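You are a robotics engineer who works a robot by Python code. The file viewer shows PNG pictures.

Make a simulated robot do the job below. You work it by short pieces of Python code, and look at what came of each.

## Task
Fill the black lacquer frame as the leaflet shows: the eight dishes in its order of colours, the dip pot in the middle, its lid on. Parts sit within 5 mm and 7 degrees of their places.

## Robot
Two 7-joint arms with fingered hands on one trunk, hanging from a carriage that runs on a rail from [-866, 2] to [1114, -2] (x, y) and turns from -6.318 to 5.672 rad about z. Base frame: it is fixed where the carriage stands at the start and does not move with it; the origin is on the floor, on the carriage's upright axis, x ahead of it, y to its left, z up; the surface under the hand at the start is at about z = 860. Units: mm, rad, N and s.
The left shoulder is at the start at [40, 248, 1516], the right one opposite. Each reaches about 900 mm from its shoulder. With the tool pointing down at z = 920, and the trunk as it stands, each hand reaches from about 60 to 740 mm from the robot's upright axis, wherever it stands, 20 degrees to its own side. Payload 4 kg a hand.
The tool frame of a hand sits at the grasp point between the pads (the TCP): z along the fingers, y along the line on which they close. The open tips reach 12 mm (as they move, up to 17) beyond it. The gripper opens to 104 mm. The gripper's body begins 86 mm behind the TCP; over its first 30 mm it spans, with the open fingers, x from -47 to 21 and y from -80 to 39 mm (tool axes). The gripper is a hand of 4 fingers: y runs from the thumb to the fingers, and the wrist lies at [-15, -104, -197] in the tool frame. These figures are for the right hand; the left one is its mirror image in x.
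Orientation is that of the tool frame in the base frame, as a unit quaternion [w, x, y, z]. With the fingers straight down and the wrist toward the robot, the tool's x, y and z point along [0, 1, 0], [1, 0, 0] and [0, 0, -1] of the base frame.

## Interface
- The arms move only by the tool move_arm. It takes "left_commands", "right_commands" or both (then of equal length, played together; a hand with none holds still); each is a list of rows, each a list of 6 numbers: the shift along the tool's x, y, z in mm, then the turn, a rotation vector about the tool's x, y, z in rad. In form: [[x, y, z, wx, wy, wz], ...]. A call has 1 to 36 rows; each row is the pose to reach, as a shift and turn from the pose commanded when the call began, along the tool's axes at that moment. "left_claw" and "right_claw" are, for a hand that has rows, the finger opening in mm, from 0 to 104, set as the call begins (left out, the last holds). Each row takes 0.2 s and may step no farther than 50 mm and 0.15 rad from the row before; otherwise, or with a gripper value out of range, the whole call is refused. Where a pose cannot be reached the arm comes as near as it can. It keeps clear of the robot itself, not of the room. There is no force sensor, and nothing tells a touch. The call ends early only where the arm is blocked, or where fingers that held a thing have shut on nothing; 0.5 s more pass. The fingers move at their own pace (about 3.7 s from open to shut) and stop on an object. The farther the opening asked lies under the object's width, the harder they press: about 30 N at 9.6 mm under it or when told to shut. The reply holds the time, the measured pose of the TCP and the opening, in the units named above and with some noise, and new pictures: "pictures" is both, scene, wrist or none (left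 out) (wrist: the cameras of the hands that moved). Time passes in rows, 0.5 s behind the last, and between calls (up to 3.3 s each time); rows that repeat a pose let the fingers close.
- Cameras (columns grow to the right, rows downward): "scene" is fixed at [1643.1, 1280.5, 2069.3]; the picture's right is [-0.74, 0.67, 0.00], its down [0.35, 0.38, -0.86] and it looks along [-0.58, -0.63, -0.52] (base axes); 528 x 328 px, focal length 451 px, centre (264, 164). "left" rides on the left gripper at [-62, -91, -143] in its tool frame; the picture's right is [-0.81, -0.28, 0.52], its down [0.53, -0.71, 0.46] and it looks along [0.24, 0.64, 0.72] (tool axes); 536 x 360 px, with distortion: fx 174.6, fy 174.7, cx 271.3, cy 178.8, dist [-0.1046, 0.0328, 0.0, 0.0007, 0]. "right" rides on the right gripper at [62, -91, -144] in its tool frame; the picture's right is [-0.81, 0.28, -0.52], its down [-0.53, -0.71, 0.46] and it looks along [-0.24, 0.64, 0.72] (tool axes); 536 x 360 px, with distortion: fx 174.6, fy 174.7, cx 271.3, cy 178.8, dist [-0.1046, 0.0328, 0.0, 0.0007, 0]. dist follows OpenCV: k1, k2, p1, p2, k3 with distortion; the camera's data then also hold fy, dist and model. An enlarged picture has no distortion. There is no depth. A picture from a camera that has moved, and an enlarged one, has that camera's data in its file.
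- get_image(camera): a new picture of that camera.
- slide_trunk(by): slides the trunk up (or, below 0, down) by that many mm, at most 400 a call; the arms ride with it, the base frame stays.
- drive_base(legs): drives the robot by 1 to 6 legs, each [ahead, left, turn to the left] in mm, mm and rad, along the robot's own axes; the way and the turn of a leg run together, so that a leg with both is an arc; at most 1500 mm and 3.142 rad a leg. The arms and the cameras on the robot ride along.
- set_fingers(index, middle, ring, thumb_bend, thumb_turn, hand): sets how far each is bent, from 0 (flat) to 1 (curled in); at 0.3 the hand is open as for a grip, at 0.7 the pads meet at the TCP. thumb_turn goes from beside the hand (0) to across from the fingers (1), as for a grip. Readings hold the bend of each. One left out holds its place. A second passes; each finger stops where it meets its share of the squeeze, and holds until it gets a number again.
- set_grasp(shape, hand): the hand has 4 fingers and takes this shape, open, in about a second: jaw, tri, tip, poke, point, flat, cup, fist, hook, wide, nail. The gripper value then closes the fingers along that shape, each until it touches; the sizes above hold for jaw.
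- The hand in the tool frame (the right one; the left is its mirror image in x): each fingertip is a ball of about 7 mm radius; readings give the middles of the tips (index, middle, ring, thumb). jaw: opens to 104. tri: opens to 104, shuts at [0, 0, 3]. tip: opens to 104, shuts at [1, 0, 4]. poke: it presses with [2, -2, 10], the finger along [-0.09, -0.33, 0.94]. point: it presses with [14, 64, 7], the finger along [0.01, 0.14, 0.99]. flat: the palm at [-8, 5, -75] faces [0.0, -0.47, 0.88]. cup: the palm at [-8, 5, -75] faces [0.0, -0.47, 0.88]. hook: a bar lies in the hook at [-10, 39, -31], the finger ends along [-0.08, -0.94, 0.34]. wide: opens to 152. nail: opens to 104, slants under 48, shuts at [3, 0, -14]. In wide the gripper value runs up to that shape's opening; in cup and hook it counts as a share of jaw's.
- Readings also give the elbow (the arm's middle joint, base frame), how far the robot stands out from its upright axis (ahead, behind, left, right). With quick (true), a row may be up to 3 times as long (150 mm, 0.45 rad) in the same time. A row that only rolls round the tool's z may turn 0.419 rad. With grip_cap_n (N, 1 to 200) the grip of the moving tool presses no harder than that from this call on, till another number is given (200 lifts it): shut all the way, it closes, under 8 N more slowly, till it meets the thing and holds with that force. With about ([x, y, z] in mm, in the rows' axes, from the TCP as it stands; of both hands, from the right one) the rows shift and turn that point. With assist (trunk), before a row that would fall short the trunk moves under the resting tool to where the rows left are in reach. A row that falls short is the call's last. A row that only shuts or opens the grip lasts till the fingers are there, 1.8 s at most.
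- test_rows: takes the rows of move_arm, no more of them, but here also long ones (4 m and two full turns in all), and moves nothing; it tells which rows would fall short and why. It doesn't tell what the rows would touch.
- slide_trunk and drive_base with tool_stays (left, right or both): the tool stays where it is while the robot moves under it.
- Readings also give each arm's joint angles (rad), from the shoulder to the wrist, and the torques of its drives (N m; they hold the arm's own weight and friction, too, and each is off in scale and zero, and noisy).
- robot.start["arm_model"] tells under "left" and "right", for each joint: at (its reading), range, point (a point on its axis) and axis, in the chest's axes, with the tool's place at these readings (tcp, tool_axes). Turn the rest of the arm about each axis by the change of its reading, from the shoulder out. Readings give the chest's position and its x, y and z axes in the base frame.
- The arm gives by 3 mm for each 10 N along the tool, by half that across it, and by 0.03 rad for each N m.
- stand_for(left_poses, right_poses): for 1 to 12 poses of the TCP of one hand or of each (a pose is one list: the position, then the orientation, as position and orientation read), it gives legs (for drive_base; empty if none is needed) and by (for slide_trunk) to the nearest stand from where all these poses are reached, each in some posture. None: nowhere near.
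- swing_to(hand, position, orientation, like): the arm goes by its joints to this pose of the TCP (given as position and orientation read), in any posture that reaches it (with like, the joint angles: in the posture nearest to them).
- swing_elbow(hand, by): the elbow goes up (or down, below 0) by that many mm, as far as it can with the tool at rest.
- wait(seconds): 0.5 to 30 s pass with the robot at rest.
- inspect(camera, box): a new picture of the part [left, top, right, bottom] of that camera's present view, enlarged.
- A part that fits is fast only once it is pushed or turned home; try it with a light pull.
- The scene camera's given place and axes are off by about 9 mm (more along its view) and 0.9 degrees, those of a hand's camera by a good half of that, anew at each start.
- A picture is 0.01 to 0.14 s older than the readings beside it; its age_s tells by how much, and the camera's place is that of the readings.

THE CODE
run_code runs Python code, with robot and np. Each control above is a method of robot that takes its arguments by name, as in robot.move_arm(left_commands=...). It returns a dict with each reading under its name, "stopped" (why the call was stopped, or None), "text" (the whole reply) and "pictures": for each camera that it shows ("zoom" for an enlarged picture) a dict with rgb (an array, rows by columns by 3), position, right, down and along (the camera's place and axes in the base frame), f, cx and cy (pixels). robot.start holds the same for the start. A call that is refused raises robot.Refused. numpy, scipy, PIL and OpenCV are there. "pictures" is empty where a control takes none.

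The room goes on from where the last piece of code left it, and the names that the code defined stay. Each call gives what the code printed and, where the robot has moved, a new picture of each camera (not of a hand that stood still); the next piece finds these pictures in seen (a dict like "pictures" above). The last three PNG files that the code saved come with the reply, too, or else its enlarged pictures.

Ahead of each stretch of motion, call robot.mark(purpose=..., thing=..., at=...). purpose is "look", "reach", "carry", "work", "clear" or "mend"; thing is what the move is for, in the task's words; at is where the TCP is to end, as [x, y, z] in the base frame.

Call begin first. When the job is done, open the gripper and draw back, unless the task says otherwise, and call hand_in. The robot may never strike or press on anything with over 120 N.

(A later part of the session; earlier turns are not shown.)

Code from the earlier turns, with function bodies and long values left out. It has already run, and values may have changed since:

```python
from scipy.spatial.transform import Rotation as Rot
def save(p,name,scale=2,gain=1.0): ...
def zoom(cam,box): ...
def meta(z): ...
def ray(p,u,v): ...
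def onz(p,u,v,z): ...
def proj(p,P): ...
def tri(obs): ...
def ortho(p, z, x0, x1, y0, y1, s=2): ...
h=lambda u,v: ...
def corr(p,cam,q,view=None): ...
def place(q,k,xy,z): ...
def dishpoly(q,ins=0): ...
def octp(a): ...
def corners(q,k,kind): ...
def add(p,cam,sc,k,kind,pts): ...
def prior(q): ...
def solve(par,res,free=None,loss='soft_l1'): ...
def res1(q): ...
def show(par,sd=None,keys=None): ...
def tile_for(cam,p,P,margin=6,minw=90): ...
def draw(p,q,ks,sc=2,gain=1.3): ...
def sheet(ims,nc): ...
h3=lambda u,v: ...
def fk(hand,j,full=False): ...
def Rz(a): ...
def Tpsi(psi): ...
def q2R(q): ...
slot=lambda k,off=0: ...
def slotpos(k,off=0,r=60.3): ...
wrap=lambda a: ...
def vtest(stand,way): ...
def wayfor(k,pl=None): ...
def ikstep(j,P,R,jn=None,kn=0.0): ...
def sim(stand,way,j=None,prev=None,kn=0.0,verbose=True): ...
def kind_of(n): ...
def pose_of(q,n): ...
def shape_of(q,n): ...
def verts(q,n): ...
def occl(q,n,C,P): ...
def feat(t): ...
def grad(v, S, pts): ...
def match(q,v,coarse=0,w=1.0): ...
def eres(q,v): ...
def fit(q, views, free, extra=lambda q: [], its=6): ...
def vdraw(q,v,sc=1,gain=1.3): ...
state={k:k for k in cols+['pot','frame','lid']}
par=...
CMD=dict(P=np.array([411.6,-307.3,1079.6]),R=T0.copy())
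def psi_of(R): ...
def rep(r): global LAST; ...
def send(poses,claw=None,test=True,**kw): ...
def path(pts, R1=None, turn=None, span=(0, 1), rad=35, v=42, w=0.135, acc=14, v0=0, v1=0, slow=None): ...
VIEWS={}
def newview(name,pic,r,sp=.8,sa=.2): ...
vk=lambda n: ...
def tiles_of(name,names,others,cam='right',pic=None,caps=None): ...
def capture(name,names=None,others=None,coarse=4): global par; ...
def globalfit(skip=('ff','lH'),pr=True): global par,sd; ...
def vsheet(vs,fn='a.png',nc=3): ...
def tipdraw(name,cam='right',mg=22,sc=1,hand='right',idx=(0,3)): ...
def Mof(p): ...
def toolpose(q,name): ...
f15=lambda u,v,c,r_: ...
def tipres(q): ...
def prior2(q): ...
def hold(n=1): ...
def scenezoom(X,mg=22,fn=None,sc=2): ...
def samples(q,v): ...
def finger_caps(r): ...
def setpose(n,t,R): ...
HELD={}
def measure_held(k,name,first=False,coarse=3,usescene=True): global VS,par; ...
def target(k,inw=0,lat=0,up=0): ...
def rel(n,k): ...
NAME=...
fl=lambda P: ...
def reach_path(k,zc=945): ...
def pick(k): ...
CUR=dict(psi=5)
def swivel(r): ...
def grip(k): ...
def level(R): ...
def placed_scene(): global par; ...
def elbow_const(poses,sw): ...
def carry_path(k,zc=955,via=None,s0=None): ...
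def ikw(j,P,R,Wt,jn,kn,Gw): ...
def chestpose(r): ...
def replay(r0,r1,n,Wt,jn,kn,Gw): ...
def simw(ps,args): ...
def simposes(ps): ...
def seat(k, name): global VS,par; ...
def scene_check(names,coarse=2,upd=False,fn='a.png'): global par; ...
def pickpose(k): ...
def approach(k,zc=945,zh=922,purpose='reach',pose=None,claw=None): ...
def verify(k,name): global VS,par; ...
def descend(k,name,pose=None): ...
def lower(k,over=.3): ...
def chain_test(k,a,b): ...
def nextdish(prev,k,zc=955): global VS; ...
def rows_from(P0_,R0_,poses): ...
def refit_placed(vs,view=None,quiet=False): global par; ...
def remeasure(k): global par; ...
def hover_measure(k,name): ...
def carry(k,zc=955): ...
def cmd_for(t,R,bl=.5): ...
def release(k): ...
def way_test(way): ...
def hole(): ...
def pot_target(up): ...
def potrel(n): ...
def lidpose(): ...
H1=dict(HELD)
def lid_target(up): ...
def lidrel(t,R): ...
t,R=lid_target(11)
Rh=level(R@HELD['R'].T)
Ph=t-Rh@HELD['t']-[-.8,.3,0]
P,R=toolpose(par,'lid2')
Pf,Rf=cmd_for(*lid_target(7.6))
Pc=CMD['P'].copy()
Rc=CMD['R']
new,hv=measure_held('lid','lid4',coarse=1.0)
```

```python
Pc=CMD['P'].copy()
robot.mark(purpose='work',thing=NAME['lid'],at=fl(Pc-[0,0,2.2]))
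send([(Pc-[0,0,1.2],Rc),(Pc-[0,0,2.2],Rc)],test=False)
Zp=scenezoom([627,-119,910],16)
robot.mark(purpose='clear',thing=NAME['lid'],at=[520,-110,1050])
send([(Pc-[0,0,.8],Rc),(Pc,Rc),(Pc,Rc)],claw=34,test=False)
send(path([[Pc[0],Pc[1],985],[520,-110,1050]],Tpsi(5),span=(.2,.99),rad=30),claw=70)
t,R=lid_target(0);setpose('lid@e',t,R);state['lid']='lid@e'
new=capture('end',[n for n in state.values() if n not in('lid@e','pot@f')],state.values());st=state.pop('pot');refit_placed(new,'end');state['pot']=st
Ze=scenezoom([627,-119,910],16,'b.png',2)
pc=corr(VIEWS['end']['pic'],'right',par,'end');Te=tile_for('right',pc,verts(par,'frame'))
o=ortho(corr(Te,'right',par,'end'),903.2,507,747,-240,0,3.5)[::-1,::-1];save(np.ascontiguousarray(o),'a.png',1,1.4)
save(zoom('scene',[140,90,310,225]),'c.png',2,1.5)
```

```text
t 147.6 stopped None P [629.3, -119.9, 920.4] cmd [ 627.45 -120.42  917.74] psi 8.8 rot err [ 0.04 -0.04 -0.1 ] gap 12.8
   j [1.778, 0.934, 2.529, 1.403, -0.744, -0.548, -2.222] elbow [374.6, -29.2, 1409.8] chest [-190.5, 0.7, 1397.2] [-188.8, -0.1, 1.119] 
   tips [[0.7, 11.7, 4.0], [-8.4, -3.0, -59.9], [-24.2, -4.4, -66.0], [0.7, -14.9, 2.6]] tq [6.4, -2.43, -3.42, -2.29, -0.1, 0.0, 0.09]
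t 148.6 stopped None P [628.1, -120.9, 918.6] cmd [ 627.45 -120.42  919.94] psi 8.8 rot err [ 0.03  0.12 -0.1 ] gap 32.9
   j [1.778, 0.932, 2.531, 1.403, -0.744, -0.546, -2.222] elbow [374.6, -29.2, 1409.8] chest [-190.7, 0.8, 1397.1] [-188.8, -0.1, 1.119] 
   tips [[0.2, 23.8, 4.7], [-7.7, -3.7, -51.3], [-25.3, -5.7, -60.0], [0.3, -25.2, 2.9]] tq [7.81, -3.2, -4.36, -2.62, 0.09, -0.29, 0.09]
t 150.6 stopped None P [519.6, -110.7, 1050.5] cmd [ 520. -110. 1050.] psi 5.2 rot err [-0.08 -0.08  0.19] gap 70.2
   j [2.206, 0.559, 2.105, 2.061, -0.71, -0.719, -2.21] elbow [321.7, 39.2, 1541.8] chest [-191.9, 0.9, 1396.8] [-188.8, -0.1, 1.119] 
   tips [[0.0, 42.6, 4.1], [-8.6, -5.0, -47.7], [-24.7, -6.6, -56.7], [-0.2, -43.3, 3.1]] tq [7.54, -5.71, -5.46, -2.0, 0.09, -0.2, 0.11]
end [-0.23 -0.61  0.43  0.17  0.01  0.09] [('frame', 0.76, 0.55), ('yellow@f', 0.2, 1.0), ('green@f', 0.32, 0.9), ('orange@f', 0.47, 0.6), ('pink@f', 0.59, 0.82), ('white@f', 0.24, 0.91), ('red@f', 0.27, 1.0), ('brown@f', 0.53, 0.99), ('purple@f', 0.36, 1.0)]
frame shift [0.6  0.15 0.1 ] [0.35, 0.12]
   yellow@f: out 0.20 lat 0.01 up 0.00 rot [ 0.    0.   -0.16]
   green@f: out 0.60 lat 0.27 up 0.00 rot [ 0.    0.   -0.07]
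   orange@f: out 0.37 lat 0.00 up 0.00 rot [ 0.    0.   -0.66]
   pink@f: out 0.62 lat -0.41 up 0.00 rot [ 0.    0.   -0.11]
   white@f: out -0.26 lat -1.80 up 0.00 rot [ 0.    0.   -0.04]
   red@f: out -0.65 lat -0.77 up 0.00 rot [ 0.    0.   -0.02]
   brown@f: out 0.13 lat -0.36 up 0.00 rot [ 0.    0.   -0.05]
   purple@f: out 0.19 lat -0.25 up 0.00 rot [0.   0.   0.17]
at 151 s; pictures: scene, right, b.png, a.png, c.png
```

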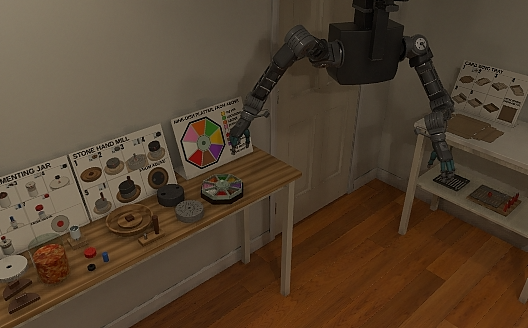

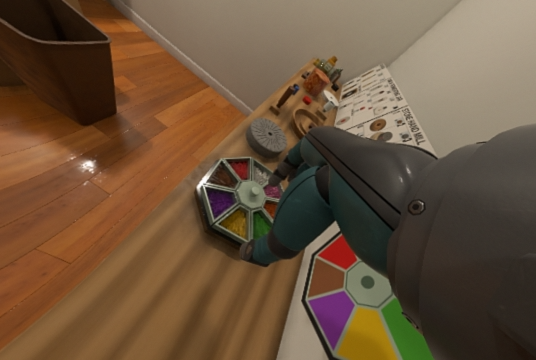

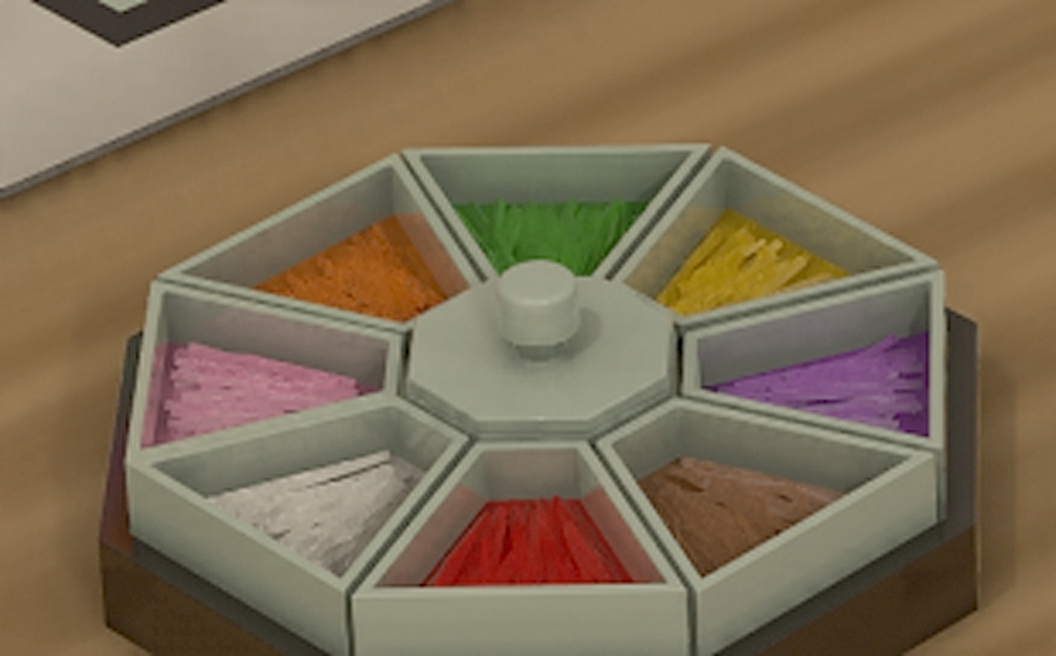

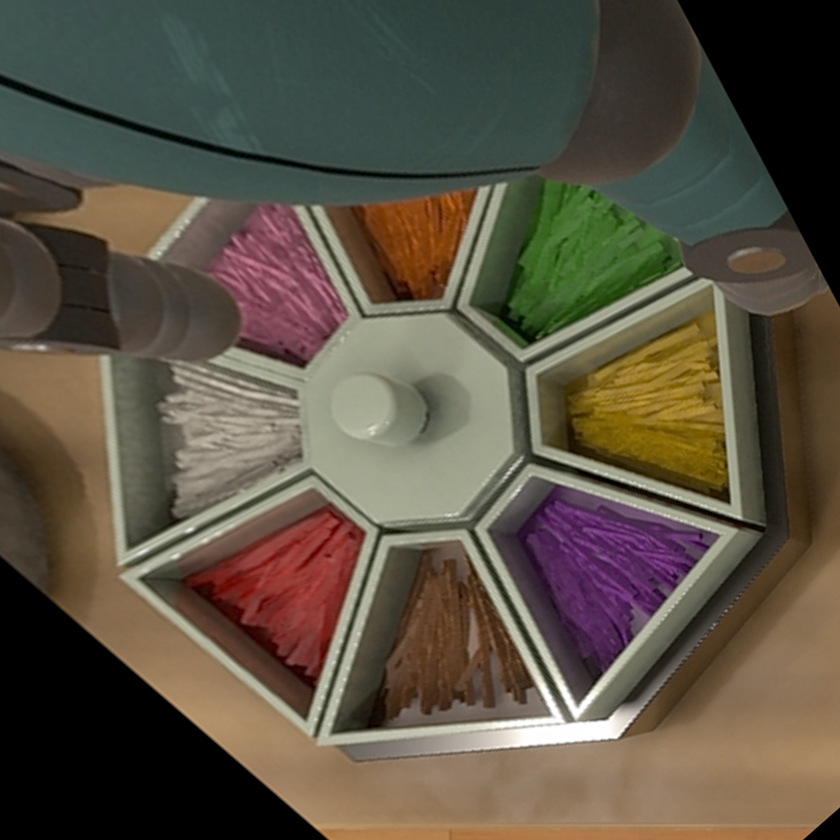

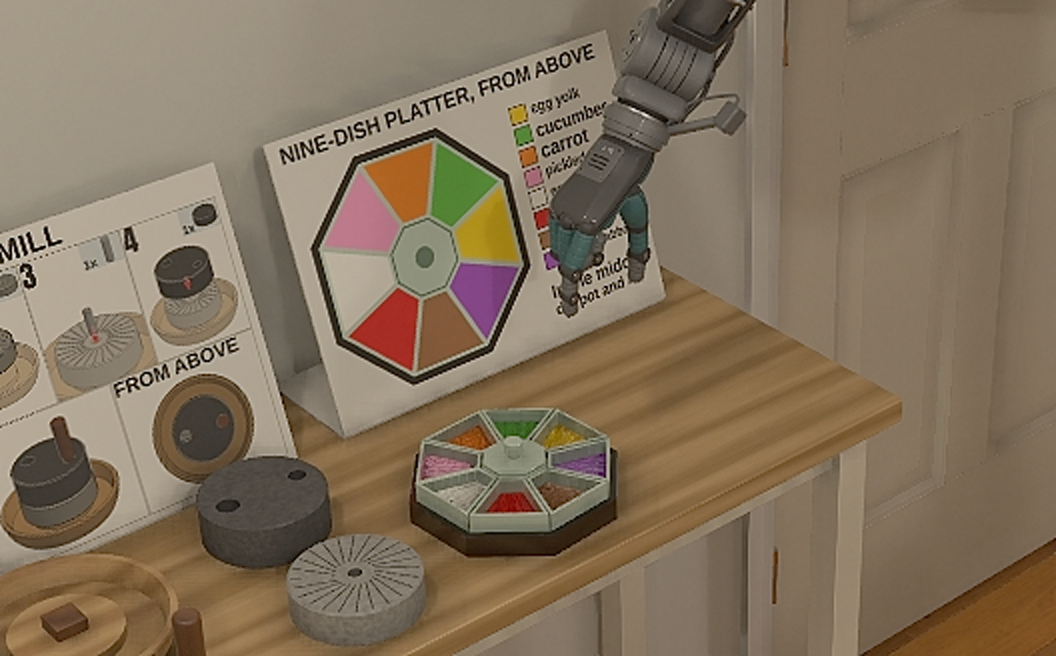

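Request:
hand_in()

```text
Handed in.
```

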